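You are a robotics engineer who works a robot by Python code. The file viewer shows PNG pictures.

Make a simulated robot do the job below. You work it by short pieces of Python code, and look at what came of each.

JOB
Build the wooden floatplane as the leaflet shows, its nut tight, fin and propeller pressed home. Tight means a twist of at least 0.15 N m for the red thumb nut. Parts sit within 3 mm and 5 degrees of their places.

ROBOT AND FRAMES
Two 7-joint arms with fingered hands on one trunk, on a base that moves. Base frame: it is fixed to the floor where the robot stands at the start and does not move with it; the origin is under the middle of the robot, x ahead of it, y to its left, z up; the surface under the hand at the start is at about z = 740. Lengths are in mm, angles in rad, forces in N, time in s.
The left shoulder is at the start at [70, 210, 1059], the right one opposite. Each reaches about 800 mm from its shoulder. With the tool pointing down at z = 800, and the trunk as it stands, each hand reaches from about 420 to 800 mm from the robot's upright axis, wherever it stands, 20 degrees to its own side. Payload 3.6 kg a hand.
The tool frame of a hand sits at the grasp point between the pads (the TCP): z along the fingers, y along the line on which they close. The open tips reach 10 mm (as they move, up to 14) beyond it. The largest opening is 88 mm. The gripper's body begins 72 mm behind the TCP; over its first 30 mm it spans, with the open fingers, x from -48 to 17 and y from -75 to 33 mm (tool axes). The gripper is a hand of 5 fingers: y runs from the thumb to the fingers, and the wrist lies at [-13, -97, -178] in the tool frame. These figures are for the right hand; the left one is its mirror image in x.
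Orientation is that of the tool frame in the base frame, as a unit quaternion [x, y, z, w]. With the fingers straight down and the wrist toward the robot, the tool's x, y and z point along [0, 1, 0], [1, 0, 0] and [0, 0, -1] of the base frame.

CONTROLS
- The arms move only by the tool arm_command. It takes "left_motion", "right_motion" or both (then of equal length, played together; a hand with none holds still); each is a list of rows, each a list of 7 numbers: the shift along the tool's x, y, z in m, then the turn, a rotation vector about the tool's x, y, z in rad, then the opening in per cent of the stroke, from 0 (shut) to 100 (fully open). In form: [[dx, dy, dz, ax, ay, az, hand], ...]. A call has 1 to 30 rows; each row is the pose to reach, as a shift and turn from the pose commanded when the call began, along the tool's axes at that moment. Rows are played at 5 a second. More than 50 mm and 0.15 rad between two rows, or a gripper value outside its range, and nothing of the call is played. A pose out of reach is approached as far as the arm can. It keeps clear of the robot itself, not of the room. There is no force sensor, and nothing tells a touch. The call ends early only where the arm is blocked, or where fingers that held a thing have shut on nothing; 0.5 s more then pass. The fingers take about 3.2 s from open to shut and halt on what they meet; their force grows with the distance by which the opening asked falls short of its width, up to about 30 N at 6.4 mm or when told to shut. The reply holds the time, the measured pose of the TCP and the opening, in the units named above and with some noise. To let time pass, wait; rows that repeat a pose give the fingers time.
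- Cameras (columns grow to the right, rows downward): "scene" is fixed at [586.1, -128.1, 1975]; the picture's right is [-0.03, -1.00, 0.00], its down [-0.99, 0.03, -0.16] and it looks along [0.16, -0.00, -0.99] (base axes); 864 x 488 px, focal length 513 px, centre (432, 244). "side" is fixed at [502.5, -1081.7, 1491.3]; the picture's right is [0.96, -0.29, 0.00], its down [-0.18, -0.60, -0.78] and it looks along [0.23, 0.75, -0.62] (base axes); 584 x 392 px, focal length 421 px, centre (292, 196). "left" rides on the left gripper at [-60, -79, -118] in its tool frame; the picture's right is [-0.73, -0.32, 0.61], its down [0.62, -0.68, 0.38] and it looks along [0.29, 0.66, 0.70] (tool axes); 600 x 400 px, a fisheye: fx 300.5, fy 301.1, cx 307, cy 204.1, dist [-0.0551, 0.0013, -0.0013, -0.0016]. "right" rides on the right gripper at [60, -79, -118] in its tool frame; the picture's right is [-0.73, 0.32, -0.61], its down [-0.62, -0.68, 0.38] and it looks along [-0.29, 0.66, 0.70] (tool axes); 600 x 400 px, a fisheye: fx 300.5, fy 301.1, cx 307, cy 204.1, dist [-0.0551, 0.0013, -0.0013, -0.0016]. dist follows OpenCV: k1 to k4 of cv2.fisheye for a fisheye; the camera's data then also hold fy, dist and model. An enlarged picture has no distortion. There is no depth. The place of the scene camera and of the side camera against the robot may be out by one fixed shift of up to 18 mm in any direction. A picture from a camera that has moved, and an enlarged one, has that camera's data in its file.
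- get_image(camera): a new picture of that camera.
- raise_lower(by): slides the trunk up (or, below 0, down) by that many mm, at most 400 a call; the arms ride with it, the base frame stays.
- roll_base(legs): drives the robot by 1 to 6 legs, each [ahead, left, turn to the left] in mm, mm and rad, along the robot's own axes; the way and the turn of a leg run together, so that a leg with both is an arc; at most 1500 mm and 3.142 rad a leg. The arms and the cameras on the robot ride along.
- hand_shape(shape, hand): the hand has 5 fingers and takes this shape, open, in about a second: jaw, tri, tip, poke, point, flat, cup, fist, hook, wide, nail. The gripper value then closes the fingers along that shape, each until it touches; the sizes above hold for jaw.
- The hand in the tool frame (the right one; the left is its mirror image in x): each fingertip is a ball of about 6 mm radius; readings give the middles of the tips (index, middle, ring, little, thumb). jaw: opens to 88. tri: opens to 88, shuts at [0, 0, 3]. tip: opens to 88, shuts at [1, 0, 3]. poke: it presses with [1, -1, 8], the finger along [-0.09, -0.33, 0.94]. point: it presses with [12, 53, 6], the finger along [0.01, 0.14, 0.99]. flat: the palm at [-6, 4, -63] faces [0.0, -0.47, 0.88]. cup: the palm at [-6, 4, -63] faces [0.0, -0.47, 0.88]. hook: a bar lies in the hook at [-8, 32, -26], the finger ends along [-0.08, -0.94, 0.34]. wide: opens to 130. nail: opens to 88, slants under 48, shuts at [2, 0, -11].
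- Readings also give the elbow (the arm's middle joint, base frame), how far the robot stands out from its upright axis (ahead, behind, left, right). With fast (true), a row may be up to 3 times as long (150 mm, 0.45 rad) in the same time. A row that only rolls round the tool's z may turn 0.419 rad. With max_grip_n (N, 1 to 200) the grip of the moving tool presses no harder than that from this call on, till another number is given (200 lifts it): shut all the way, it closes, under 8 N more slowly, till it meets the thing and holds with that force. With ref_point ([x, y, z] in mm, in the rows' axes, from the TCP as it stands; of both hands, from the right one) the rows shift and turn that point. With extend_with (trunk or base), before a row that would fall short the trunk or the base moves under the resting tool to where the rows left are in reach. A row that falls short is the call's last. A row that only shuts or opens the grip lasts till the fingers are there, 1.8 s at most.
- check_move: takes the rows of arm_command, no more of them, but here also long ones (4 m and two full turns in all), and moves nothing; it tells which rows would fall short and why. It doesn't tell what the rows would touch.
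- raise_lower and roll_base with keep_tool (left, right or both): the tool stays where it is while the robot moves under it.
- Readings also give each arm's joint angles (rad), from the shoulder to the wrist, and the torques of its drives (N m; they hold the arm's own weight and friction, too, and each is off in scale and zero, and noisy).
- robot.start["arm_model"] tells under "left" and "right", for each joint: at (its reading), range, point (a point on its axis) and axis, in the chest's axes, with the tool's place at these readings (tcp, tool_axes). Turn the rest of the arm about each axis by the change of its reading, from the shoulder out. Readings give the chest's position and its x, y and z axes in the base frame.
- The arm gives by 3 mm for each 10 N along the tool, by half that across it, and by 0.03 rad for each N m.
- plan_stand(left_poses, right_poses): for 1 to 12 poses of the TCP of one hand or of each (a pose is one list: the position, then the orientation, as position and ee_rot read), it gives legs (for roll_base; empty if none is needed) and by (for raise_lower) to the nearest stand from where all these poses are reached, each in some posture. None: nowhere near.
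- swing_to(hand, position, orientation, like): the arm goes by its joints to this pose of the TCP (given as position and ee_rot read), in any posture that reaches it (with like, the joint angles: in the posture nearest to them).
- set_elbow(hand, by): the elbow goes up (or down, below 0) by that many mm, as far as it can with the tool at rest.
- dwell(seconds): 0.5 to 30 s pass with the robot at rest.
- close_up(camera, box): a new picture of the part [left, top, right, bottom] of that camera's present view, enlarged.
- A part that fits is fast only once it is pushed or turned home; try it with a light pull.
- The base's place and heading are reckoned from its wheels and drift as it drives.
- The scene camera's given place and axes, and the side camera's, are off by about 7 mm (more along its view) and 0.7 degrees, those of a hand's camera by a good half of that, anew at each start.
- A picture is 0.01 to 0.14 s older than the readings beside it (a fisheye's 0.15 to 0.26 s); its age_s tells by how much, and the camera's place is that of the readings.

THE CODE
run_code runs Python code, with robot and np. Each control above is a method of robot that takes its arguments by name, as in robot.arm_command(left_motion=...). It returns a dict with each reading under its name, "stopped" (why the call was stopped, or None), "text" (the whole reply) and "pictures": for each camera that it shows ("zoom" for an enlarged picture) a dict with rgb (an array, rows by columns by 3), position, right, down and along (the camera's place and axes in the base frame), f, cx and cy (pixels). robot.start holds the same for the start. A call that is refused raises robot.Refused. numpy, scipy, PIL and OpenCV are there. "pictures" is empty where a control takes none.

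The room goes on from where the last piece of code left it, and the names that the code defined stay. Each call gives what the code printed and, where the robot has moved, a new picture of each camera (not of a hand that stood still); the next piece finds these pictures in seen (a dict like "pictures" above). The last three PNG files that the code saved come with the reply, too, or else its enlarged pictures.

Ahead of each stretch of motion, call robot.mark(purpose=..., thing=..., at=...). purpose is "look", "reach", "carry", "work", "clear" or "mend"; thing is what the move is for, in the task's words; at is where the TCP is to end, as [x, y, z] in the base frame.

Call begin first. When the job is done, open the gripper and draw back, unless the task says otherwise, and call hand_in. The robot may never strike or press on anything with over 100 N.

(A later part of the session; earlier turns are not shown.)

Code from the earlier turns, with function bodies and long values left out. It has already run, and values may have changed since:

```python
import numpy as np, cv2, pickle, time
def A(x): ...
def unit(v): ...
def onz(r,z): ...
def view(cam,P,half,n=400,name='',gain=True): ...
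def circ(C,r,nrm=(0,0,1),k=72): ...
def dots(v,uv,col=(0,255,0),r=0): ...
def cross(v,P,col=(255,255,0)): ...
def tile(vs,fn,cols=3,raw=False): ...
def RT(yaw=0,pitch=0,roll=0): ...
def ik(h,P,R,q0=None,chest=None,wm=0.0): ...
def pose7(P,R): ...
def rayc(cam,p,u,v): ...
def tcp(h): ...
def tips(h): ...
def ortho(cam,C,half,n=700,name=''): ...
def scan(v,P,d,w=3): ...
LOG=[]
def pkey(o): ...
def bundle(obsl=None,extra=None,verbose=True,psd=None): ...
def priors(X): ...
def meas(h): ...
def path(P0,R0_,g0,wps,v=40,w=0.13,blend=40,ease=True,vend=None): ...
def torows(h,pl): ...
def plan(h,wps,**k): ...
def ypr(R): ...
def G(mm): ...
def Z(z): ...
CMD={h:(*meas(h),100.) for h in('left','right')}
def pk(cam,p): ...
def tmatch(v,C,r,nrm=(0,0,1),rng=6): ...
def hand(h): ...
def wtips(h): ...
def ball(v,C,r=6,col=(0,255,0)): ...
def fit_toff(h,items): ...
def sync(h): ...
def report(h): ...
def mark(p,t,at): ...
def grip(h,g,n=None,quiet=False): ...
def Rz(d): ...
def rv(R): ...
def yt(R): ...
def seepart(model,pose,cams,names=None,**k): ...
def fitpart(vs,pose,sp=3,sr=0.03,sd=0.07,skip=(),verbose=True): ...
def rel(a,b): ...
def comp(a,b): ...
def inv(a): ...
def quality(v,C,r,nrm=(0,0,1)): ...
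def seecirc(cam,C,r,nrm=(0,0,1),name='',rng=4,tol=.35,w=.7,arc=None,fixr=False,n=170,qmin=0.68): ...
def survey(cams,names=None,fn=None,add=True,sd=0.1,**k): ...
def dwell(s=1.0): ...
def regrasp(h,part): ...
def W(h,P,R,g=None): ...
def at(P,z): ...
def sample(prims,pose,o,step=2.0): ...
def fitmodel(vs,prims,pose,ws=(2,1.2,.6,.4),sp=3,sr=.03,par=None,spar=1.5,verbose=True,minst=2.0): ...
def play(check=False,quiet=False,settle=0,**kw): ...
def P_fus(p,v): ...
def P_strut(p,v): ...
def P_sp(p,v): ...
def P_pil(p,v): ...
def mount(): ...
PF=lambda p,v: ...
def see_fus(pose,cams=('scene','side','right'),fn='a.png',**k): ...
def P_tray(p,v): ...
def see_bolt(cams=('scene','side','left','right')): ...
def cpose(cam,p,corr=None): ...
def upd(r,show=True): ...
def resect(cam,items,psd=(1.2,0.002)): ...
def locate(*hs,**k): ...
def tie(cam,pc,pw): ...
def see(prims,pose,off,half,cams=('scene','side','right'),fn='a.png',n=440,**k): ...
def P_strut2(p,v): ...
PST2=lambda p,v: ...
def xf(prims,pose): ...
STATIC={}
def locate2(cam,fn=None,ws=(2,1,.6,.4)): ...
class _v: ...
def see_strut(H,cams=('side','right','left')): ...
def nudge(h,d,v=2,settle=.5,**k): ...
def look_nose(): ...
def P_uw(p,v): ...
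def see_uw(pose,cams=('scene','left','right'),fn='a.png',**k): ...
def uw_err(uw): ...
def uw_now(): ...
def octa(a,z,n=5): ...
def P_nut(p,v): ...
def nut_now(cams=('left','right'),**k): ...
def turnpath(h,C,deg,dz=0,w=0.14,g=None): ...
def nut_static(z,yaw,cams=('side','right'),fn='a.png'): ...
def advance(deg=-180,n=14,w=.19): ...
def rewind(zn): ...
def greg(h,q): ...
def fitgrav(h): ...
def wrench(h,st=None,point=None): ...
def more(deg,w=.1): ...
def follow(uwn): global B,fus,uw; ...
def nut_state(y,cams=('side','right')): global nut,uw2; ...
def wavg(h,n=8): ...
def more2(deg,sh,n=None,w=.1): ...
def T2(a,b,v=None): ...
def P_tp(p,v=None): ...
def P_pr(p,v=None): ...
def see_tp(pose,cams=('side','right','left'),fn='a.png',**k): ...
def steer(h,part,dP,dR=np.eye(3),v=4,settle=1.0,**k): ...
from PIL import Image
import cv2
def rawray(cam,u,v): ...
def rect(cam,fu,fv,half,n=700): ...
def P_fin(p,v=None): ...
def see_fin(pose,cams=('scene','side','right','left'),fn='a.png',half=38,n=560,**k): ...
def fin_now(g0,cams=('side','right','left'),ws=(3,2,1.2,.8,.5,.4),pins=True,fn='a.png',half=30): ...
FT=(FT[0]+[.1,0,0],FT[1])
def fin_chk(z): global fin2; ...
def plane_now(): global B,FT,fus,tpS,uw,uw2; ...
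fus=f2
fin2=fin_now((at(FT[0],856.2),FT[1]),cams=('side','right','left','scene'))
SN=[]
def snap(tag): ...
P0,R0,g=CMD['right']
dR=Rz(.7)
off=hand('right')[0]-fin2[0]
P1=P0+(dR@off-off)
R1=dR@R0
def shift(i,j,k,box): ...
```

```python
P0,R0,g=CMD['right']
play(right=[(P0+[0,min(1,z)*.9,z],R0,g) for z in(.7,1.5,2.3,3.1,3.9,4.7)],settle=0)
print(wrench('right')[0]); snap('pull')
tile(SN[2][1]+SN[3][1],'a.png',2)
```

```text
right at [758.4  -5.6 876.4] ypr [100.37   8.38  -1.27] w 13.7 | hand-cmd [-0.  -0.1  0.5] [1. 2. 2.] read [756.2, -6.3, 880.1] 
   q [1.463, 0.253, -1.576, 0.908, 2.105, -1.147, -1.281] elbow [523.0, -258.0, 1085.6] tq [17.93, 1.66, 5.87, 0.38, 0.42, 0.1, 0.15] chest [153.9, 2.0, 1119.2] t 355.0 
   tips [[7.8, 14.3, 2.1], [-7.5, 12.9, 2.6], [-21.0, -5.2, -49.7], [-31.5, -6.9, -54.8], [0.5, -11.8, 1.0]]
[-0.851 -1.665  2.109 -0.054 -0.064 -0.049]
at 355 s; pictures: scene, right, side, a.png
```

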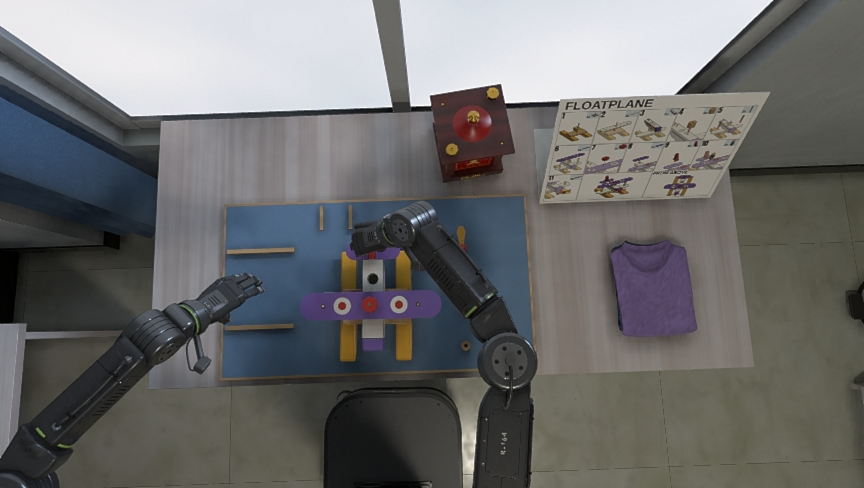

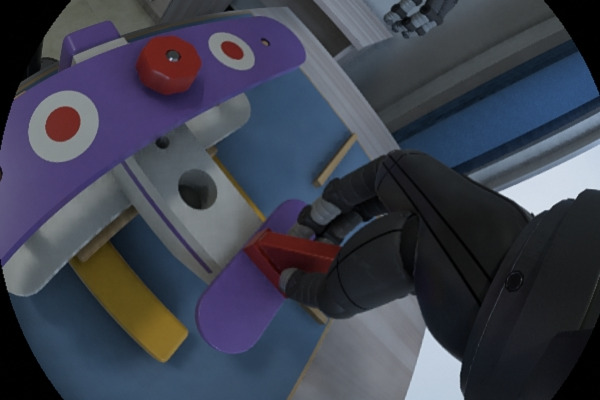

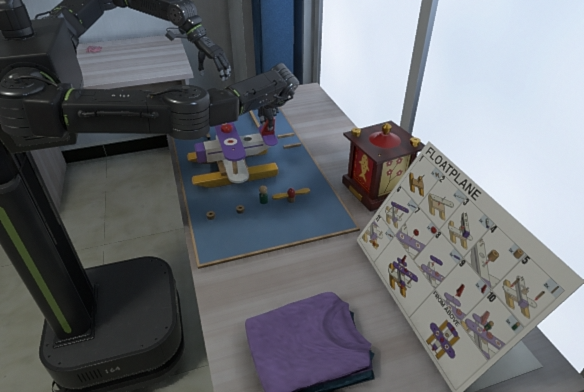

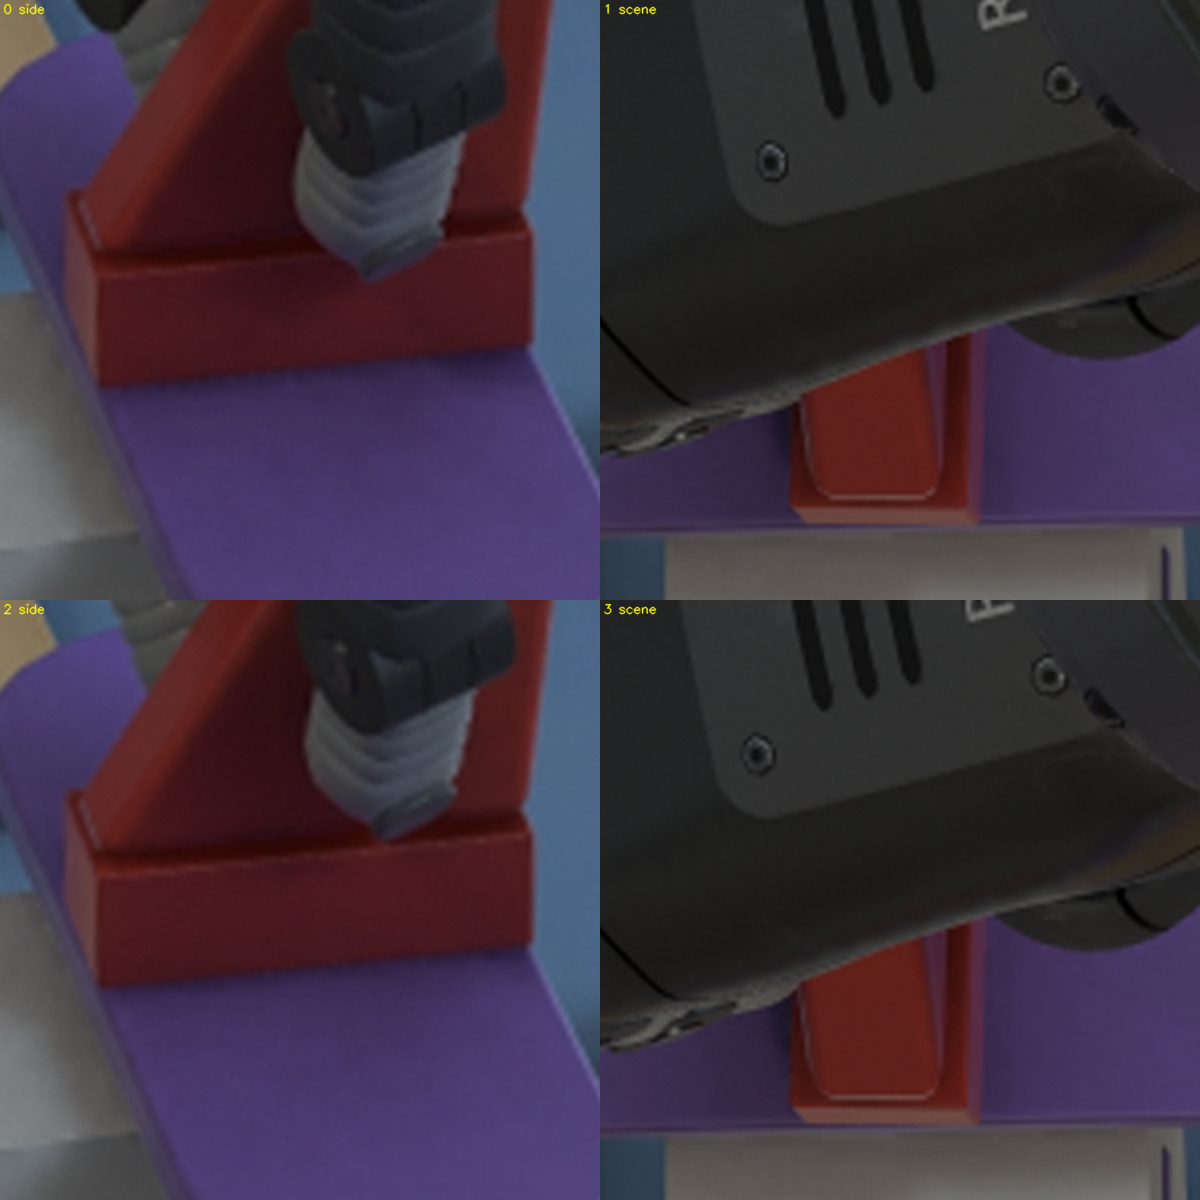

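```python
PIL=P_pil([11.9,28,11.45,43],None)
pil=see(PIL,(A([691,-190,747.]),np.eye(3)),[0,0,27],36,cams=('scene','side','left'),ws=(3,2,1,.6,.4),sr=.005,fn='c.png')
mark('clear','fin',at(CMD['right'][0],928))
grip('right',G(40),quiet=True)
snap('open')
P0=CMD['right'][0]
mark('reach','pilot',[691,-190,792])
pl=plan('right',[(at(P0,930),None,None),(A([725,-110,925]),RT(95),G(42)),(A([693,-190,880]),RT(92),None),(A([692,-190,828]),RT(92),None)],v=26)
for P,R,g in pl: print(P.round(0),round(g))
play(right=pl,check=True)
```

```text
model at [ 691.36 -188.47  745.41] yaw/lean [-0.    0.16  0.32] moved [ 0.36  1.53 -1.59] [-0.32  0.16  0.  ] +- [0.09 0.13 0.08] [0.2  0.15 0.29] scene:5/92 0.05 side:77/92 0.11 left:3/92 0.14 
[758.  -5. 890.] 45
[758.  -8. 915.] 45
[755. -17. 924.] 46
[753. -22. 926.] 46
[751. -28. 927.] 46
[749. -35. 928.] 46
[747. -42. 928.] 46
[744. -50. 928.] 46
[742. -58. 927.] 47
[739. -66. 927.] 47
[737. -74. 927.] 47
[734. -82. 926.] 47
[731. -90. 925.] 47
[729. -97. 924.] 47
[ 726. -105.  922.] 48
[ 721. -120.  917.] 48
[ 712. -141.  907.] 48
[ 704. -162.  896.] 48
[ 697. -180.  880.] 48
[ 693. -190.  857.] 48
[ 692. -190.  837.] 48
[ 692. -190.  828.] 48
22 rows: right hand would fall short: row 6, 7, 8, 9, 10, 11, 12, 13, 14, 15, 16, 17, 18, 19, 20, 21, 22 (row 6: joint 5, 6 at its end (1 is at the shoulder); short by 3.0 mm and 0.052 rad; no clear posture reaches the last pose from here; it does with the base 100.0 mm ahead and 0.0 to the left; it does with the tool turned by [0.052, -0.262, -0.017] rad about the base axes; with extend_with the robot looks for a place from which the rows are in reach)
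right fingertips at the last pose, as now bent (base frame): [[667.0, -202.0, 826.0], [664.0, -189.0, 829.0], [694.0, -172.0, 879.0], [693.0, -164.0, 885.0], [716.0, -184.0, 827.0]]
at 357 s; pictures: scene, right, side, c.png
```

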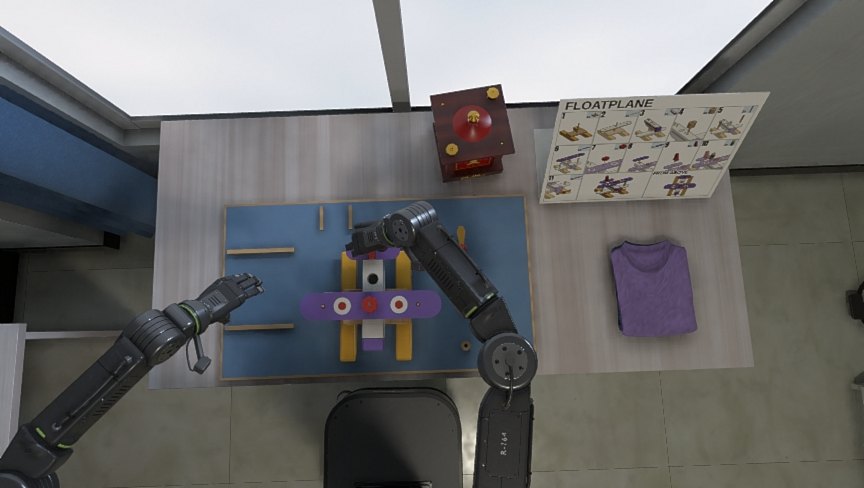

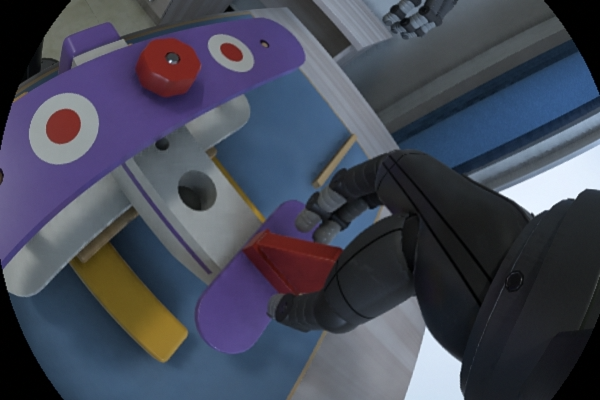

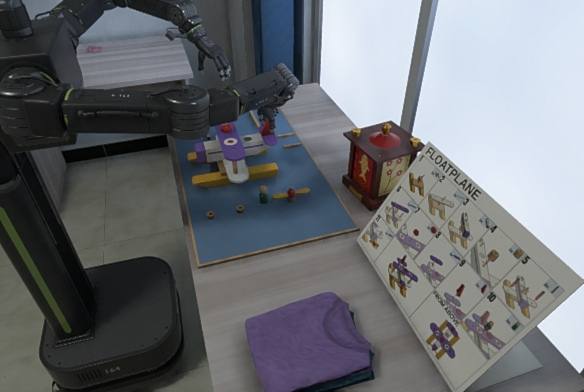

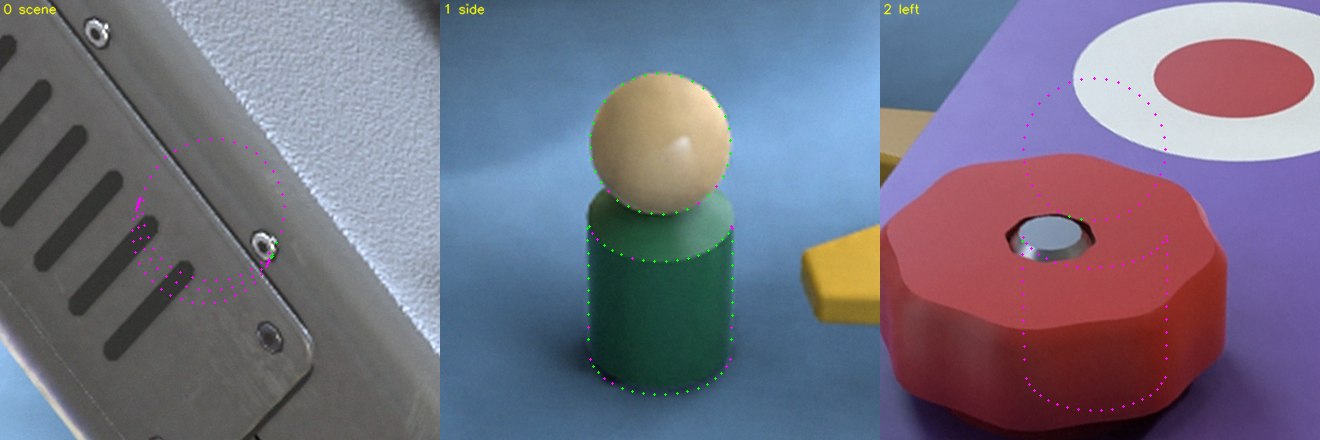

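```python
import dis,types
def gl(code):
    s={i.argval for i in dis.get_instructions(code) if i.opname=='LOAD_GLOBAL'}
    for c_ in code.co_consts:
        if isinstance(c_,types.CodeType): s|=gl(c_)
    return s
used={}
for k_,v_ in list(globals().items()):
    fs=[v_] if isinstance(v_,types.FunctionType) else [m for m in vars(v_).values() if isinstance(m,types.FunctionType)] if isinstance(v_,type) and k_=='V' else []
    for f_ in fs:
        if f_.__globals__ is globals():
            for n_ in gl(f_.__code__):
                if n_ in globals() and not isinstance(globals()[n_],(types.FunctionType,types.ModuleType)): used.setdefault(n_,[]).append(k_)
for n_,u_ in used.items(): print(n_,type(globals()[n_]).__name__,u_)
```

```text
robot Robot ['cu', 'refresh', 'view', 'play', 'mark', 'dwell', 'wavg']
S dict ['mk']
CUR dict ['cpose', 'upd', 'resect', 'tie']
CORR dict ['cpose', 'bundle', 'resect', 'hand']
Rot type ['cpose', 'bundle', 'fk', 'RT', 'ik', 'pose7', 'tcp', 'meas', 'path', 'torows', 'ypr', 'report', 'hand', 'Rz', 'rv', 'fitpart', 'fitmodel', 'greg']
CAM dict ['refresh', 'rawproj', 'view', 'upd', 'meas', 'resect', 'hand', 'seecirc', 'tie', 'locate2']
V type ['view']
PIXOFF float ['view']
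SZ dict ['view', 'seecirc']
OBS list ['obs', 'bundle', 'survey']
POSE_SD tuple ['bundle']
PERT dict ['bundle']
EPOCH int ['bundle', 'survey']
PT dict ['bundle', 'survey', 'locate', 'locate2']
ST dict ['fk', 'ik', 'tcp', 'tips', 'upd', 'report', 'wtips', 'fit_toff', 'wrench']
AM dict ['fk', 'ik', 'greg']
R0 ndarray ['RT']
LOG list ['upd', 'survey', 'fitgrav', 'nut_state', 'wavg', 'fin_chk']
RAD dict ['survey', 'locate2', 'follow']
MNT dict ['meas', 'hand']
Slerp type ['path']
CMD dict ['torows', 'plan', 'report', 'play', 'sync', 'grip', 'regrasp', 'nudge', 'turnpath', 'rewind', 'advance', 'nut_state', 'more', 'f', 'more2', 'steer', 'fin_chk']
TOFF dict ['hand']
IH dict ['regrasp', 'W', 'see_strut', 'uw_now', 'nut_now']
pf ndarray ['PF']
B ndarray ['see_bolt', 'uw_err', 'nut_now', 'nut_static', 'rewind', 'follow']
STATIC dict ['locate2', 'follow', 'plane_now']
fus tuple ['look_nose', 'follow', 'plane_now']
NH list ['look_nose']
sA tuple ['uw_err']
sB tuple ['uw_err']
PN list ['nut_now', 'nut_static']
TSD ndarray ['fitgrav', 'wrench']
GM dict ['fitgrav', 'wrench']
uw2 tuple ['nut_state', 'plane_now']
nut tuple ['nut_state', 'more', 'more2']
uw tuple ['follow', 'plane_now']
vs list ['T2']
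PTP list ['see_tp', 'fin_now']
seen dict ['rawray']
Ht float64 ['rect']
c1 ndarray ['rect']
Wd float64 ['rect']
ev ndarray ['rect']
eu ndarray ['rect']
FINPOSE list ['P_fin', 'see_fin', 'fin_now']
FPAR list ['see_fin', 'fin_now']
FT tuple ['fin_now', 'fin_chk']
tpS tuple ['fin_now', 'plane_now']
SN list ['snap', 'shift']
at 357 s; pictures: none, as the robot has not moved
```

```python
_g=dict(globals()); _g['R0']=A([[0,1,0],[1,0,0],[0,0,-1.]])
RT=types.FunctionType(RT.__code__,_g,'RT',RT.__defaults__)
print(RT(-45),CMD['left'][1],ypr(CMD['right'][1]))
tile(SN[3][1]+SN[4][1],'a.png',2)
pil=see(PIL,(A([691,-190.3,747.]),np.eye(3)),[0,0,27],36,cams=('side',),ws=(1,.6,.4),sr=.001,fn='c.png')
ro=A(view('side',pil[0],30,100).ray(0,0)[0]); pil=(onz((ro,unit(pil[0]-ro)),746.9),np.eye(3)); print(pil[0])
P0=CMD['right'][0]
pl=plan('right',[(at(P0,932),None,None),(A([725,-110,925]),RT(95),G(42)),(A([693,-190,880]),RT(92),None),(A([692,-190,828]),RT(92),None)],v=26,blend=12)
for P,R,g in pl: print(P.round(0),ypr(R).round(0),round(g))
play(right=pl,check=True)
```

```text
[[ 0.707  0.707  0.   ]
 [ 0.707 -0.707  0.   ]
 [ 0.     0.    -1.   ]] [[ 0.707  0.707 -0.   ]
 [ 0.707 -0.707  0.   ]
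 [ 0.    -0.    -1.   ]] [100.273  -0.733  -4.861]
model at [ 690.9  -190.98  747.58] yaw/lean [-0.    0.    0.01] moved [-0.1  -0.68  0.58] [-0.01  0.   -0.  ] +- [0.29 1.41 1.13] [0.06 0.05 0.06] side:78/92 0.12 
[ 691.067 -190.168  746.9  ]
[758.  -5. 889.] [100.  -1.  -5.] 45
[758.  -5. 913.] [100.  -1.  -5.] 45
[755. -16. 931.] [100.  -1.  -4.] 46
[748. -39. 930.] [99. -1. -3.] 46
[740. -62. 928.] [97. -0. -2.] 47
[733. -85. 927.] [96. -0. -1.] 47
[ 726. -108.  924.] [95. -0. -0.] 48
[ 718. -128.  915.] [94.  0.  0.] 48
[ 710. -148.  904.] [94.  0.  0.] 48
[ 702. -168.  892.] [93.  0.  0.] 48
[ 694. -187.  879.] [92.  0.  0.] 48
[ 693. -190.  856.] [92.  0.  0.] 48
[ 692. -190.  836.] [92.  0.  0.] 48
[ 692. -190.  828.] [92.  0.  0.] 48
14 rows: every row is in reach
right fingertips at the last pose, as now bent (base frame): [[683.0, -164.0, 827.0], [697.0, -164.0, 828.0], [712.0, -195.0, 878.0], [721.0, -196.0, 883.0], [692.0, -216.0, 828.0]]
at 357 s; pictures: scene, side, a.png, c.png
```

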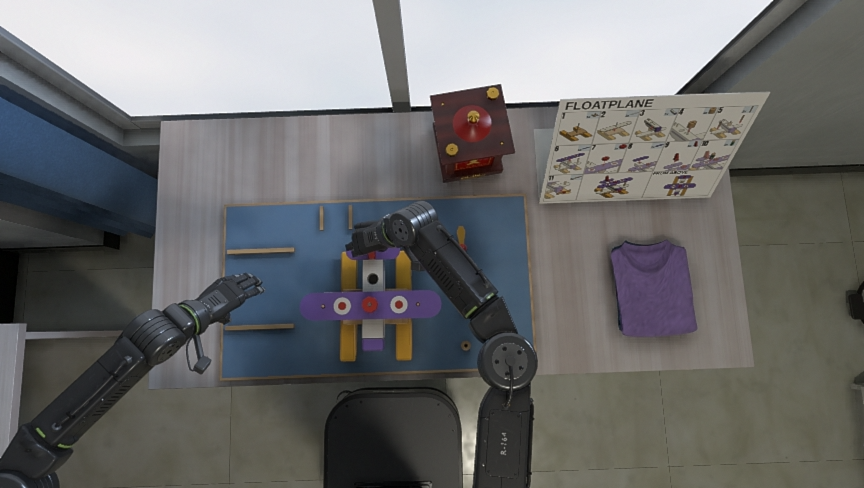

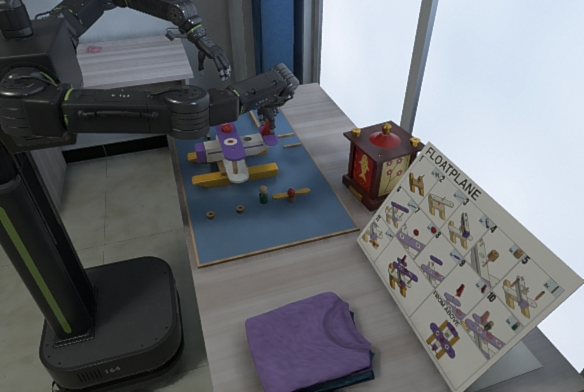

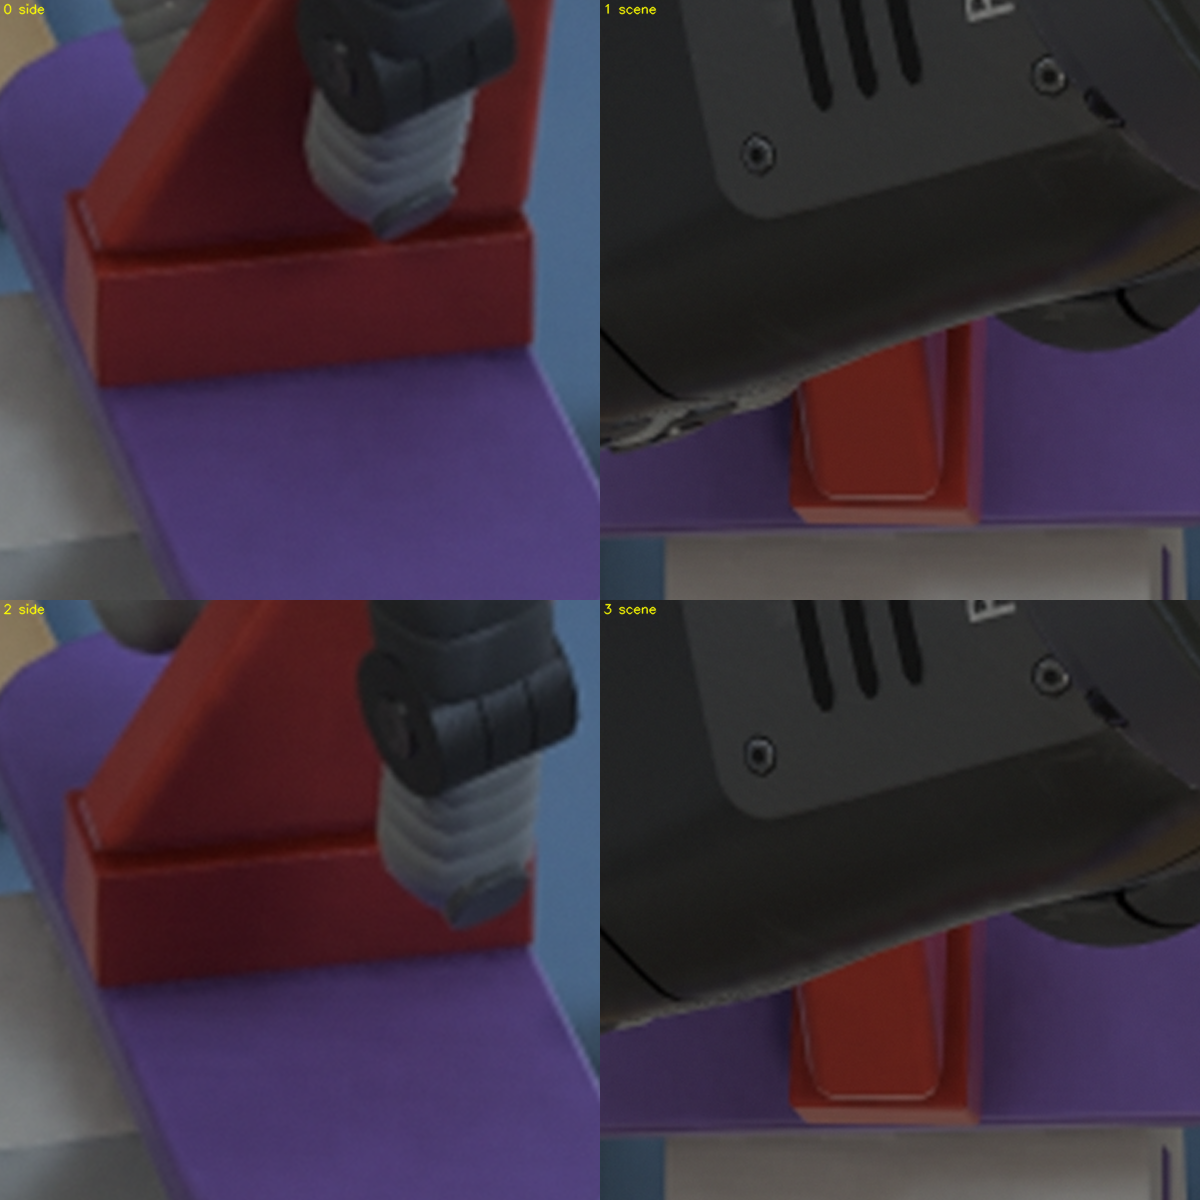

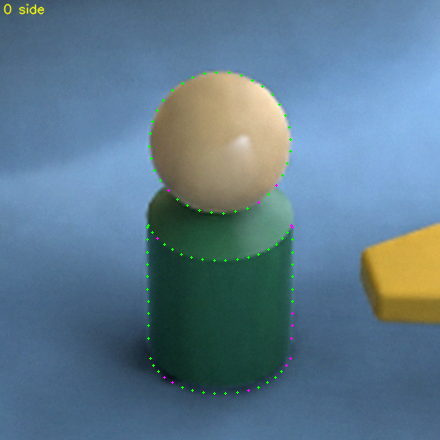

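```python
mark('reach','pilot',[691,-190,792])
pl=plan('right',[(at(P0,938),None,None),(A([725,-110,928]),RT(95),G(42)),(A([693,-190,880]),RT(92),None),(A([692,-190.2,825]),RT(92),G(42))],v=26,blend=12,ease=False)
pl=[(P0+Z(10),pl[0][1],pl[0][2])]+pl+[(A([692,-190.2,z]),RT(92),G(g_)) for z,g_ in((808,40),(797,38),(792.5,38))]
play(right=pl,settle=.5)
locate2('right')
p2=see(PIL,pil,[0,0,27],36,cams=('side','right'),ws=(2,1,.6,.4),sr=.005,fn='a.png')
tw=wtips('right'); print(np.round(tw-(p2[0]+Z(43)),1))
```

```text
right at [ 690.9 -191.9  791.7] ypr [91.92 -0.04  0.11] w 37.9 | hand-cmd [-1.1 -1.7 -0.8] [ 1.  2. -1.] read [690.6, -190.5, 794.6] 
   q [1.302, 0.784, -1.609, 1.3, 2.096, -1.056, -1.326] elbow [449.0, -406.5, 1055.7] tq [13.77, 1.95, 6.19, 0.31, 0.45, 0.29, 0.14] chest [153.2, 0.8, 1118.7] t 361.2 
   tips [[6.7, 25.1, 4.2], [-7.6, 25.0, 2.7], [-20.5, -5.8, -45.8], [-30.4, -7.9, -52.1], [-0.4, -25.8, 3.0]]
tie right [-0.87 -0.05  0.71] [0.06 0.04 0.05]
model at [ 691.28 -189.83  746.73] yaw/lean [ 0.   -0.3   0.01] moved [ 0.21  0.33 -0.17] [-0.01 -0.3  -0.  ] +- [0.07 0.11 0.13] [0.16 0.12 0.29] side:48/92 0.14 right:82/92 0.11 
[[ -9.   22.9  -1.4]
 [  5.3  23.3   0. ]
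 [ 19.4  -7.1  48.4]
 [ 29.4  -8.9  54.7]
 [ -0.2 -27.7  -0.3]]
at 361 s; pictures: scene, right, side, a.png
```

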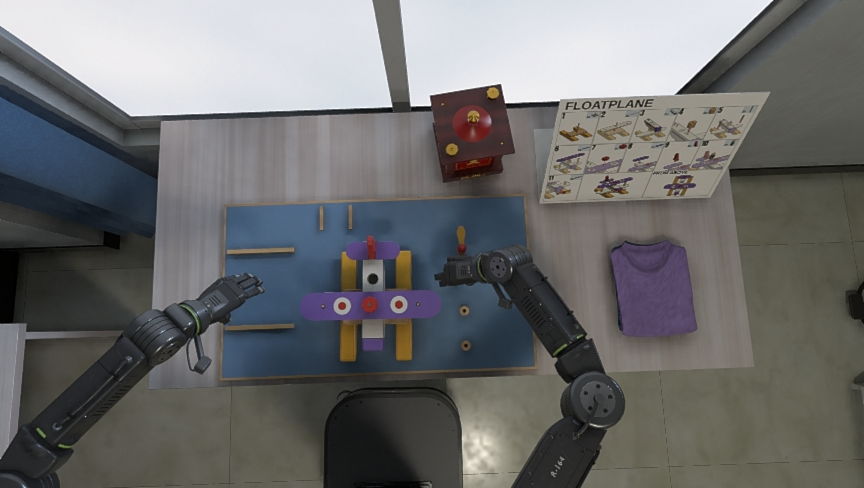

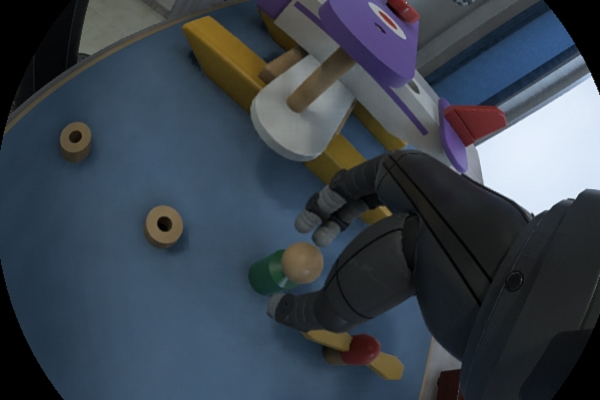

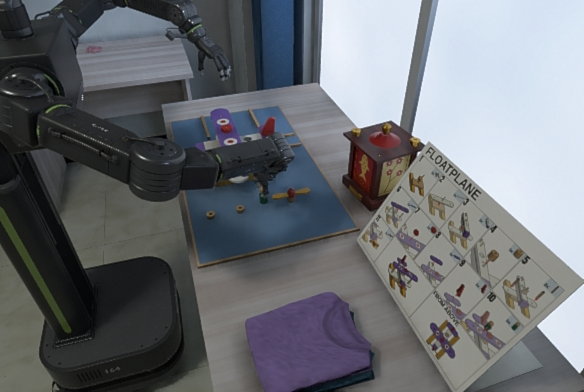

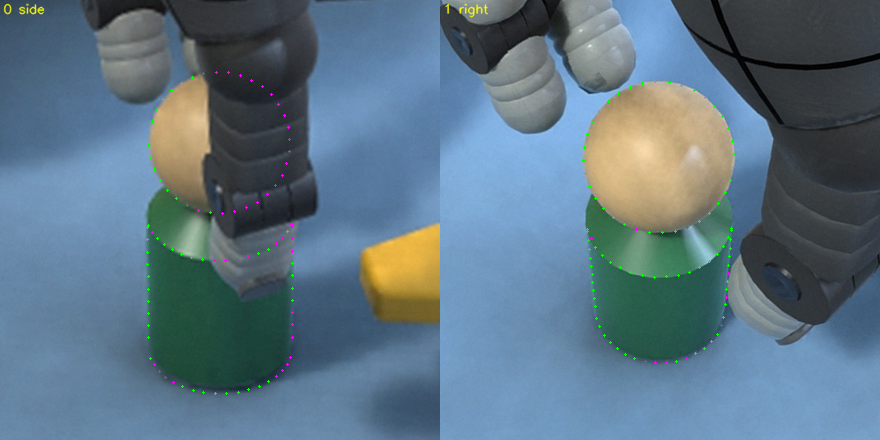

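```python
Pc,Rc,_=CMD['right']; P1=Pc+[.7,1.0,-.7]
play(right=[(P1,Rc,G(33)),(P1,Rc,0)],max_grip_n=6)
locate2('right')
p2=see(PIL,p2,[0,0,27],36,cams=('side','right'),ws=(3,2,1,.6,.4),sr=.08,fn='a.png')
tw=wtips('right'); print(np.round(tw-(p2[0]+p2[1]@Z(43)),1))
```

```text
right at [ 691.3 -190.4  792.2] ypr [91.94 -0.12  0.15] w 12.9 | hand-cmd [-1.4 -1.2  0.4] [ 2.  3. -1.] read [690.9, -191.0, 793.3] 
   q [1.302, 0.778, -1.607, 1.293, 2.096, -1.058, -1.328] elbow [450.6, -402.8, 1055.0] tq [14.32, 2.24, 6.11, 0.73, 0.51, 0.2, 0.11] chest [153.3, 0.8, 1118.7] t 363.2 
   tips [[7.2, 7.9, 3.2], [-7.9, 12.8, 3.9], [-20.9, -6.1, -49.8], [-29.7, -7.7, -54.6], [0.4, -12.3, 2.1]]
tie right [-0.27  0.35 -0.64] [-0.05  0.01  0.02]
model at [ 694.51 -193.04  745.72] yaw/lean [ 0.02 -1.53  2.2 ] moved [ 3.23 -3.21 -1.01] [-2.19 -1.24 -0.01] +- [0.14 0.19 0.24] [0.33 0.22 4.58] side:22/92 0.14 right:24/92 0.08 
[[ -9.8   8.9  -0.4]
 [  5.1  14.3  -1.1]
 [ 18.9  -4.2  52.5]
 [ 27.8  -5.5  57.3]
 [ -2.3 -11.1   0.7]]
at 363 s; pictures: scene, right, side, a.png
```

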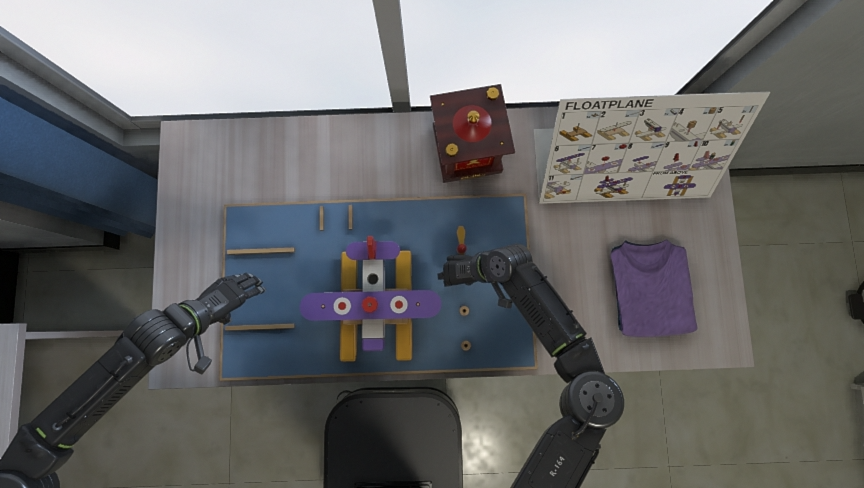

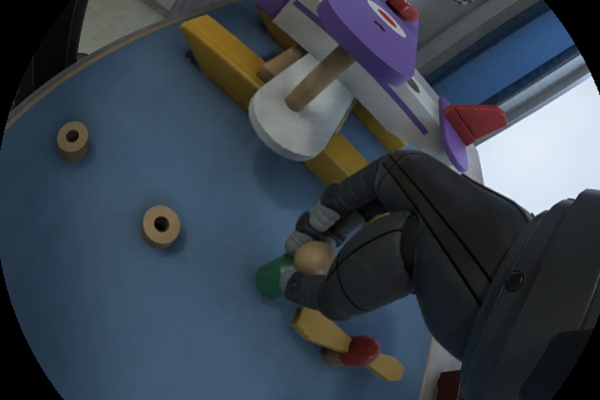

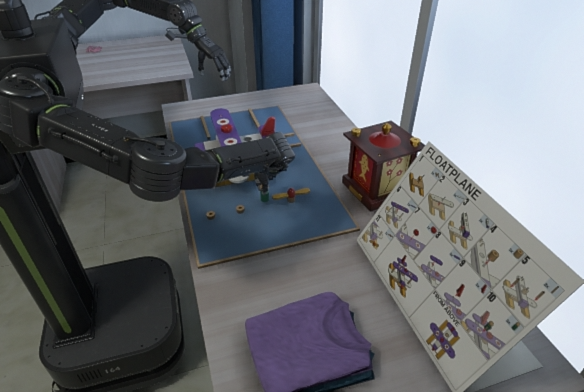

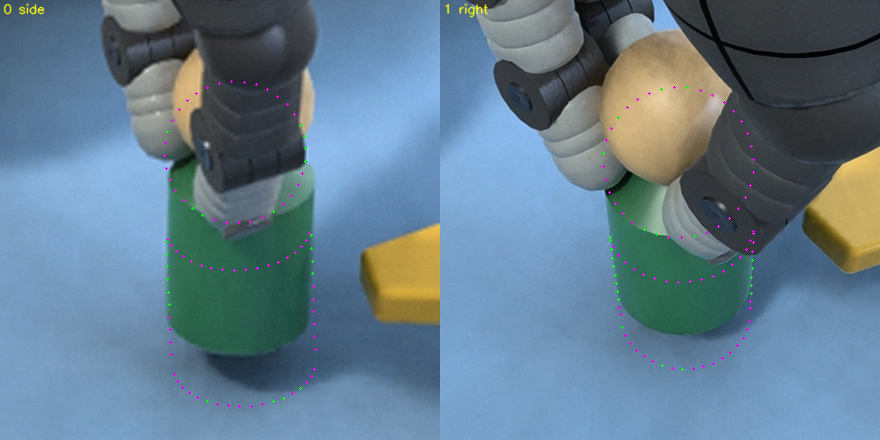

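```python
p2=see(PIL,(A([694,-191,755.]),np.eye(3)),[0,0,27],36,cams=('side','right'),ws=(4,3,2,1,.6,.4),sr=.1,fn='a.png')
p2=see(PIL,p2,[0,0,27],36,cams=('side','right'),ws=(2,1,.6,.4),sr=.1,fn='a.png',n=600)
tw=wtips('right'); print(np.round((tw-p2[0])@p2[1],1))
f2=see_fus(fus,cams=('scene','side'),fn='b.png')
CK=f2[0]+f2[1]@A([58,0,0]); CK=at(CK,843.87)
vc=[view('scene',CK,20,600)]
for dz,col in((0,(255,255,0)),(16,(255,0,0)),(22,(0,255,0)),(28,(0,255,255))): dots(vc[0],circ(CK-Z(dz),12.72),col)
tile(vc,'c.png',1)
```

```text
model at [ 693.9  -191.52  755.47] yaw/lean [-0.01  1.33  1.26] moved [-0.1  -0.52  0.47] [-1.26  1.33 -0.  ] +- [0.08 0.18 0.18] [0.28 0.16 5.73] side:62/92 0.11 right:28/92 0.17 
model at [ 694.03 -190.8   754.83] yaw/lean [-0.02  1.36  1.36] moved [ 0.13  0.72 -0.65] [-0.11  0.03  0.  ] +- [0.08 0.2  0.18] [0.31 0.19 5.73] side:62/92 0.11 right:30/92 0.16 
[[-11.3   7.5  33.4]
 [  3.7  12.9  33.2]
 [ 16.2  -6.9  86.6]
 [ 24.9  -8.3  91.6]
 [ -3.8 -12.5  34.2]]
model at [633.63  -4.36 843.73] yaw/lean [ 0.    0.1  -0.71] moved [ 0.04 -0.03 -0.14] [0.71 0.1  0.31] +- [0.03 0.04 0.07] [0.15 0.05 0.03] scene:38/320 0.13 side:31/340 0.11 scene:70/320 0.08 side:56/340 0.14
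at 363 s; pictures: a.png, b.png, c.png
```

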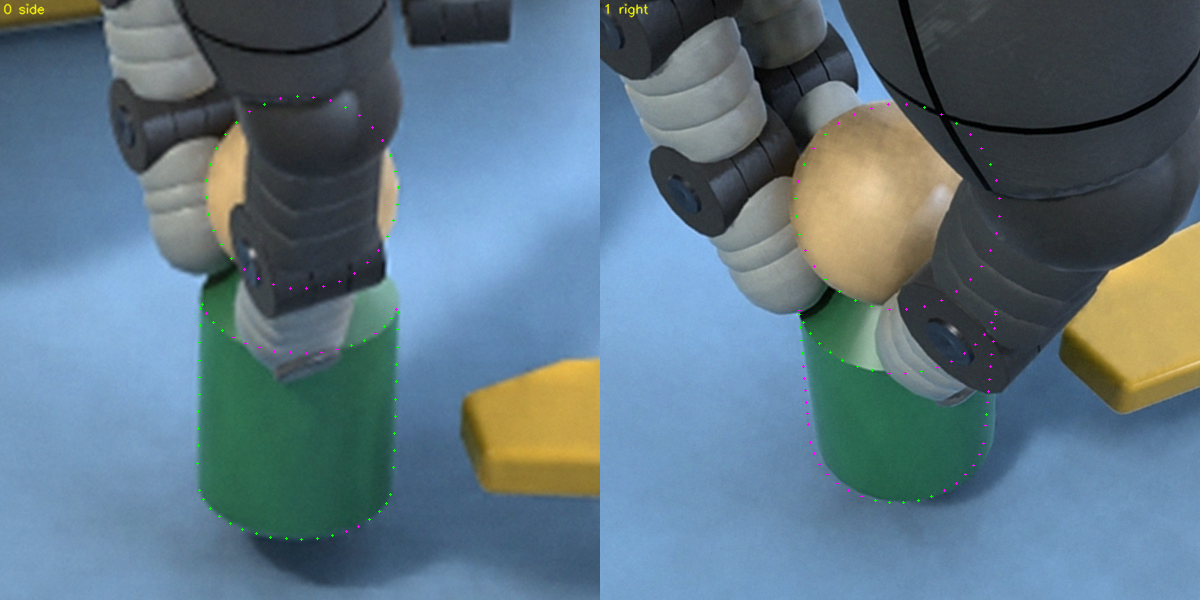

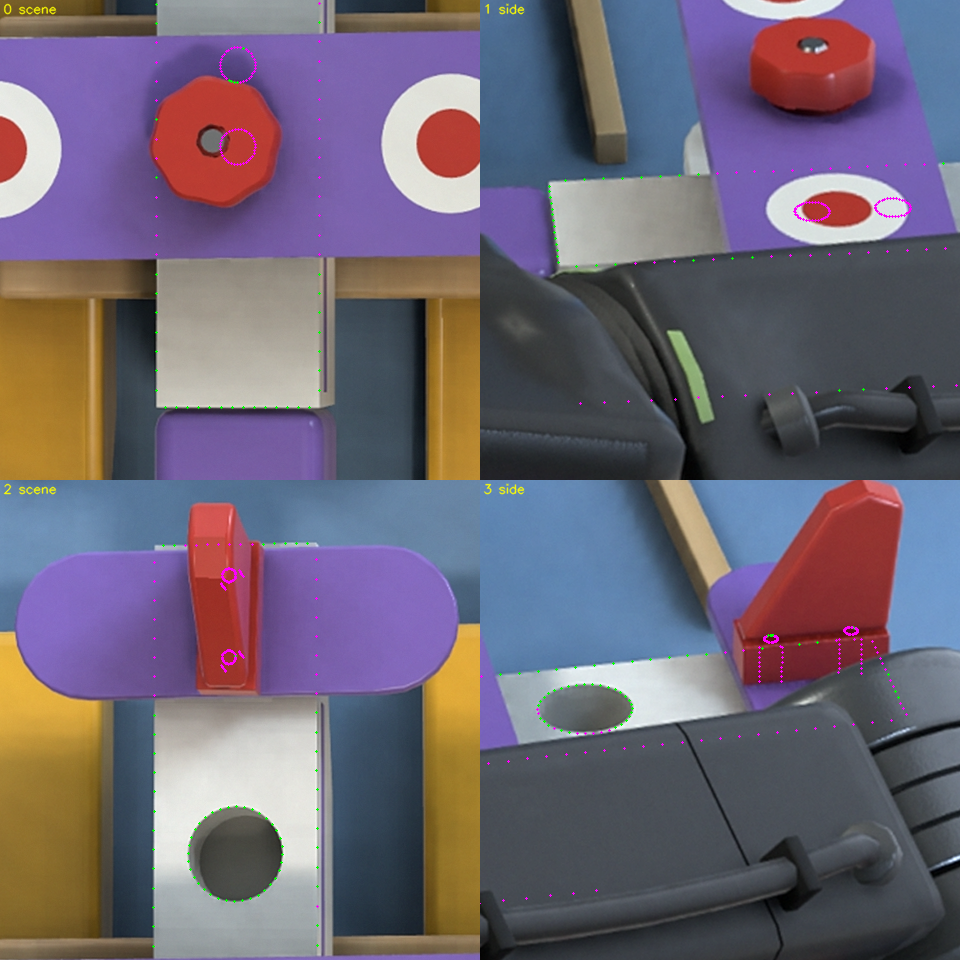

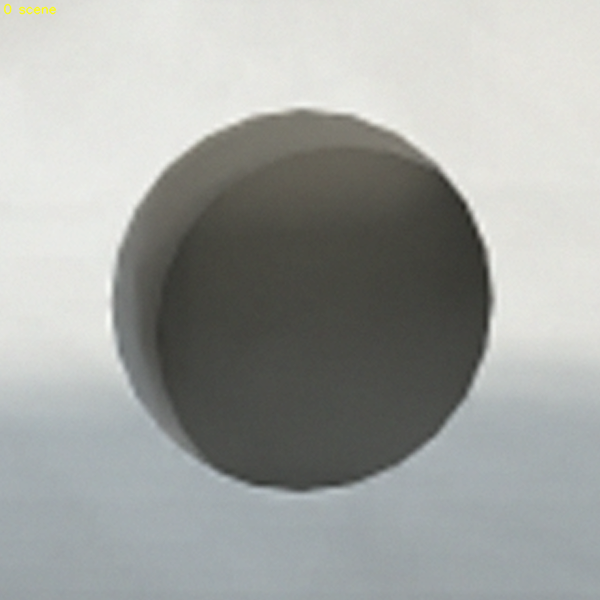

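```python
fus=(at(A([633.62,-4.33,0]),843.87),Rz(0.0)); STATIC['fus']=(STATIC['fus'][0],fus); CK=fus[0]+[58,0,0]
dwell(1.5); locate2('right'); report('right')
p2=see(PIL,p2,[0,0,27],36,cams=('side','right'),ws=(3,2,1,.6,.4),sr=.1,fn='a.png',n=600)
tw=wtips('right'); print(np.round((tw-p2[0])@p2[1],1))
```

```text
tie right [-0.32  0.29 -0.67] [-0.02 -0.01  0.02]
right at [ 691.  -190.2  791.5] ypr [91.96 -0.1   0.14] w 12.5 | hand-cmd [-1.7 -1.  -0.3] [ 2.  3. -1.] read [690.9, -191.0, 793.3] 
   q [1.302, 0.778, -1.607, 1.293, 2.096, -1.058, -1.328] elbow [450.6, -402.8, 1055.0] tq [14.29, 2.33, 6.3, 0.76, 0.5, 0.19, 0.12] chest [153.3, 0.8, 1118.7] t 364.7 
   tips [[7.3, 6.9, 3.3], [-6.9, 13.1, 3.0], [-21.0, -5.0, -54.4], [-30.6, -5.2, -59.4], [0.4, -12.3, 2.1]]
model at [ 694.38 -192.33  755.66] yaw/lean [0.01 0.64 1.89] moved [ 0.36 -1.52  0.84] [-0.53 -0.72  0.03] +- [0.07 0.12 0.16] [0.26 0.21 5.73] side:61/92 0.12 right:43/92 0.12 
[[-11.3   7.7  32.7]
 [  2.7  14.4  33.4]
 [ 16.9  -5.2  90.2]
 [ 26.5  -5.2  95.3]
 [ -3.7 -11.2  33.3]]
at 365 s; pictures: scene, side, a.png
```

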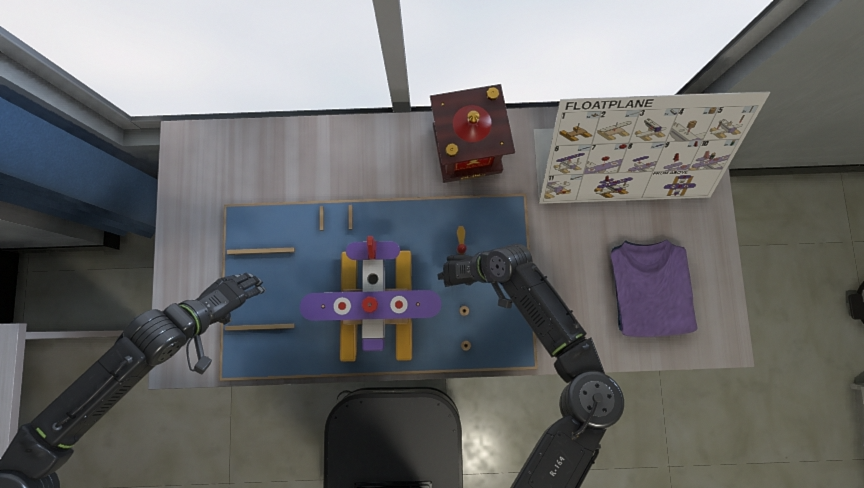

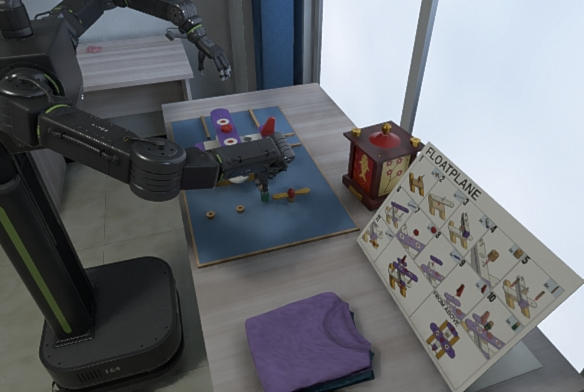

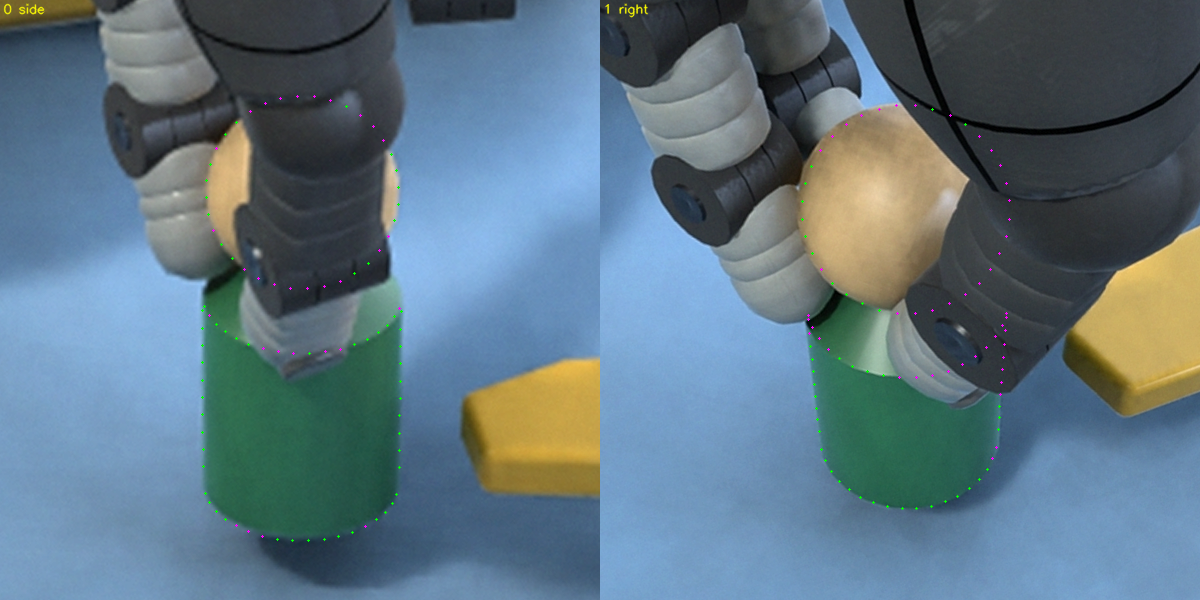

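```python
def hz(): return robot.close_up(camera='right',box=[235,205,355,315])['pictures']['zoom']['rgb']
i1=hz(); dwell(1.5); i2=hz(); report('right')
df=np.clip(128+2*(i2.astype(int)-i1.astype(int)),0,255).astype(np.uint8)
Image.fromarray(np.hstack([i1,i2,df])).save('a.png')
```

```text
right at [ 691.4 -190.4  792.2] ypr [91.95 -0.12  0.15] w 12.9 | hand-cmd [-1.3 -1.2  0.4] [ 2.  3. -1.] read [690.9, -191.0, 793.3] 
   q [1.302, 0.778, -1.607, 1.293, 2.096, -1.058, -1.328] elbow [450.6, -402.8, 1055.0] tq [14.2, 2.17, 6.08, 0.66, 0.52, 0.2, 0.1] chest [153.3, 0.8, 1118.7] t 366.2 
   tips [[7.3, 6.9, 3.3], [-6.9, 13.1, 3.0], [-20.6, -4.2, -55.1], [-30.6, -5.2, -59.4], [0.4, -12.3, 2.1]]
at 366 s; pictures: scene, side, a.png
```

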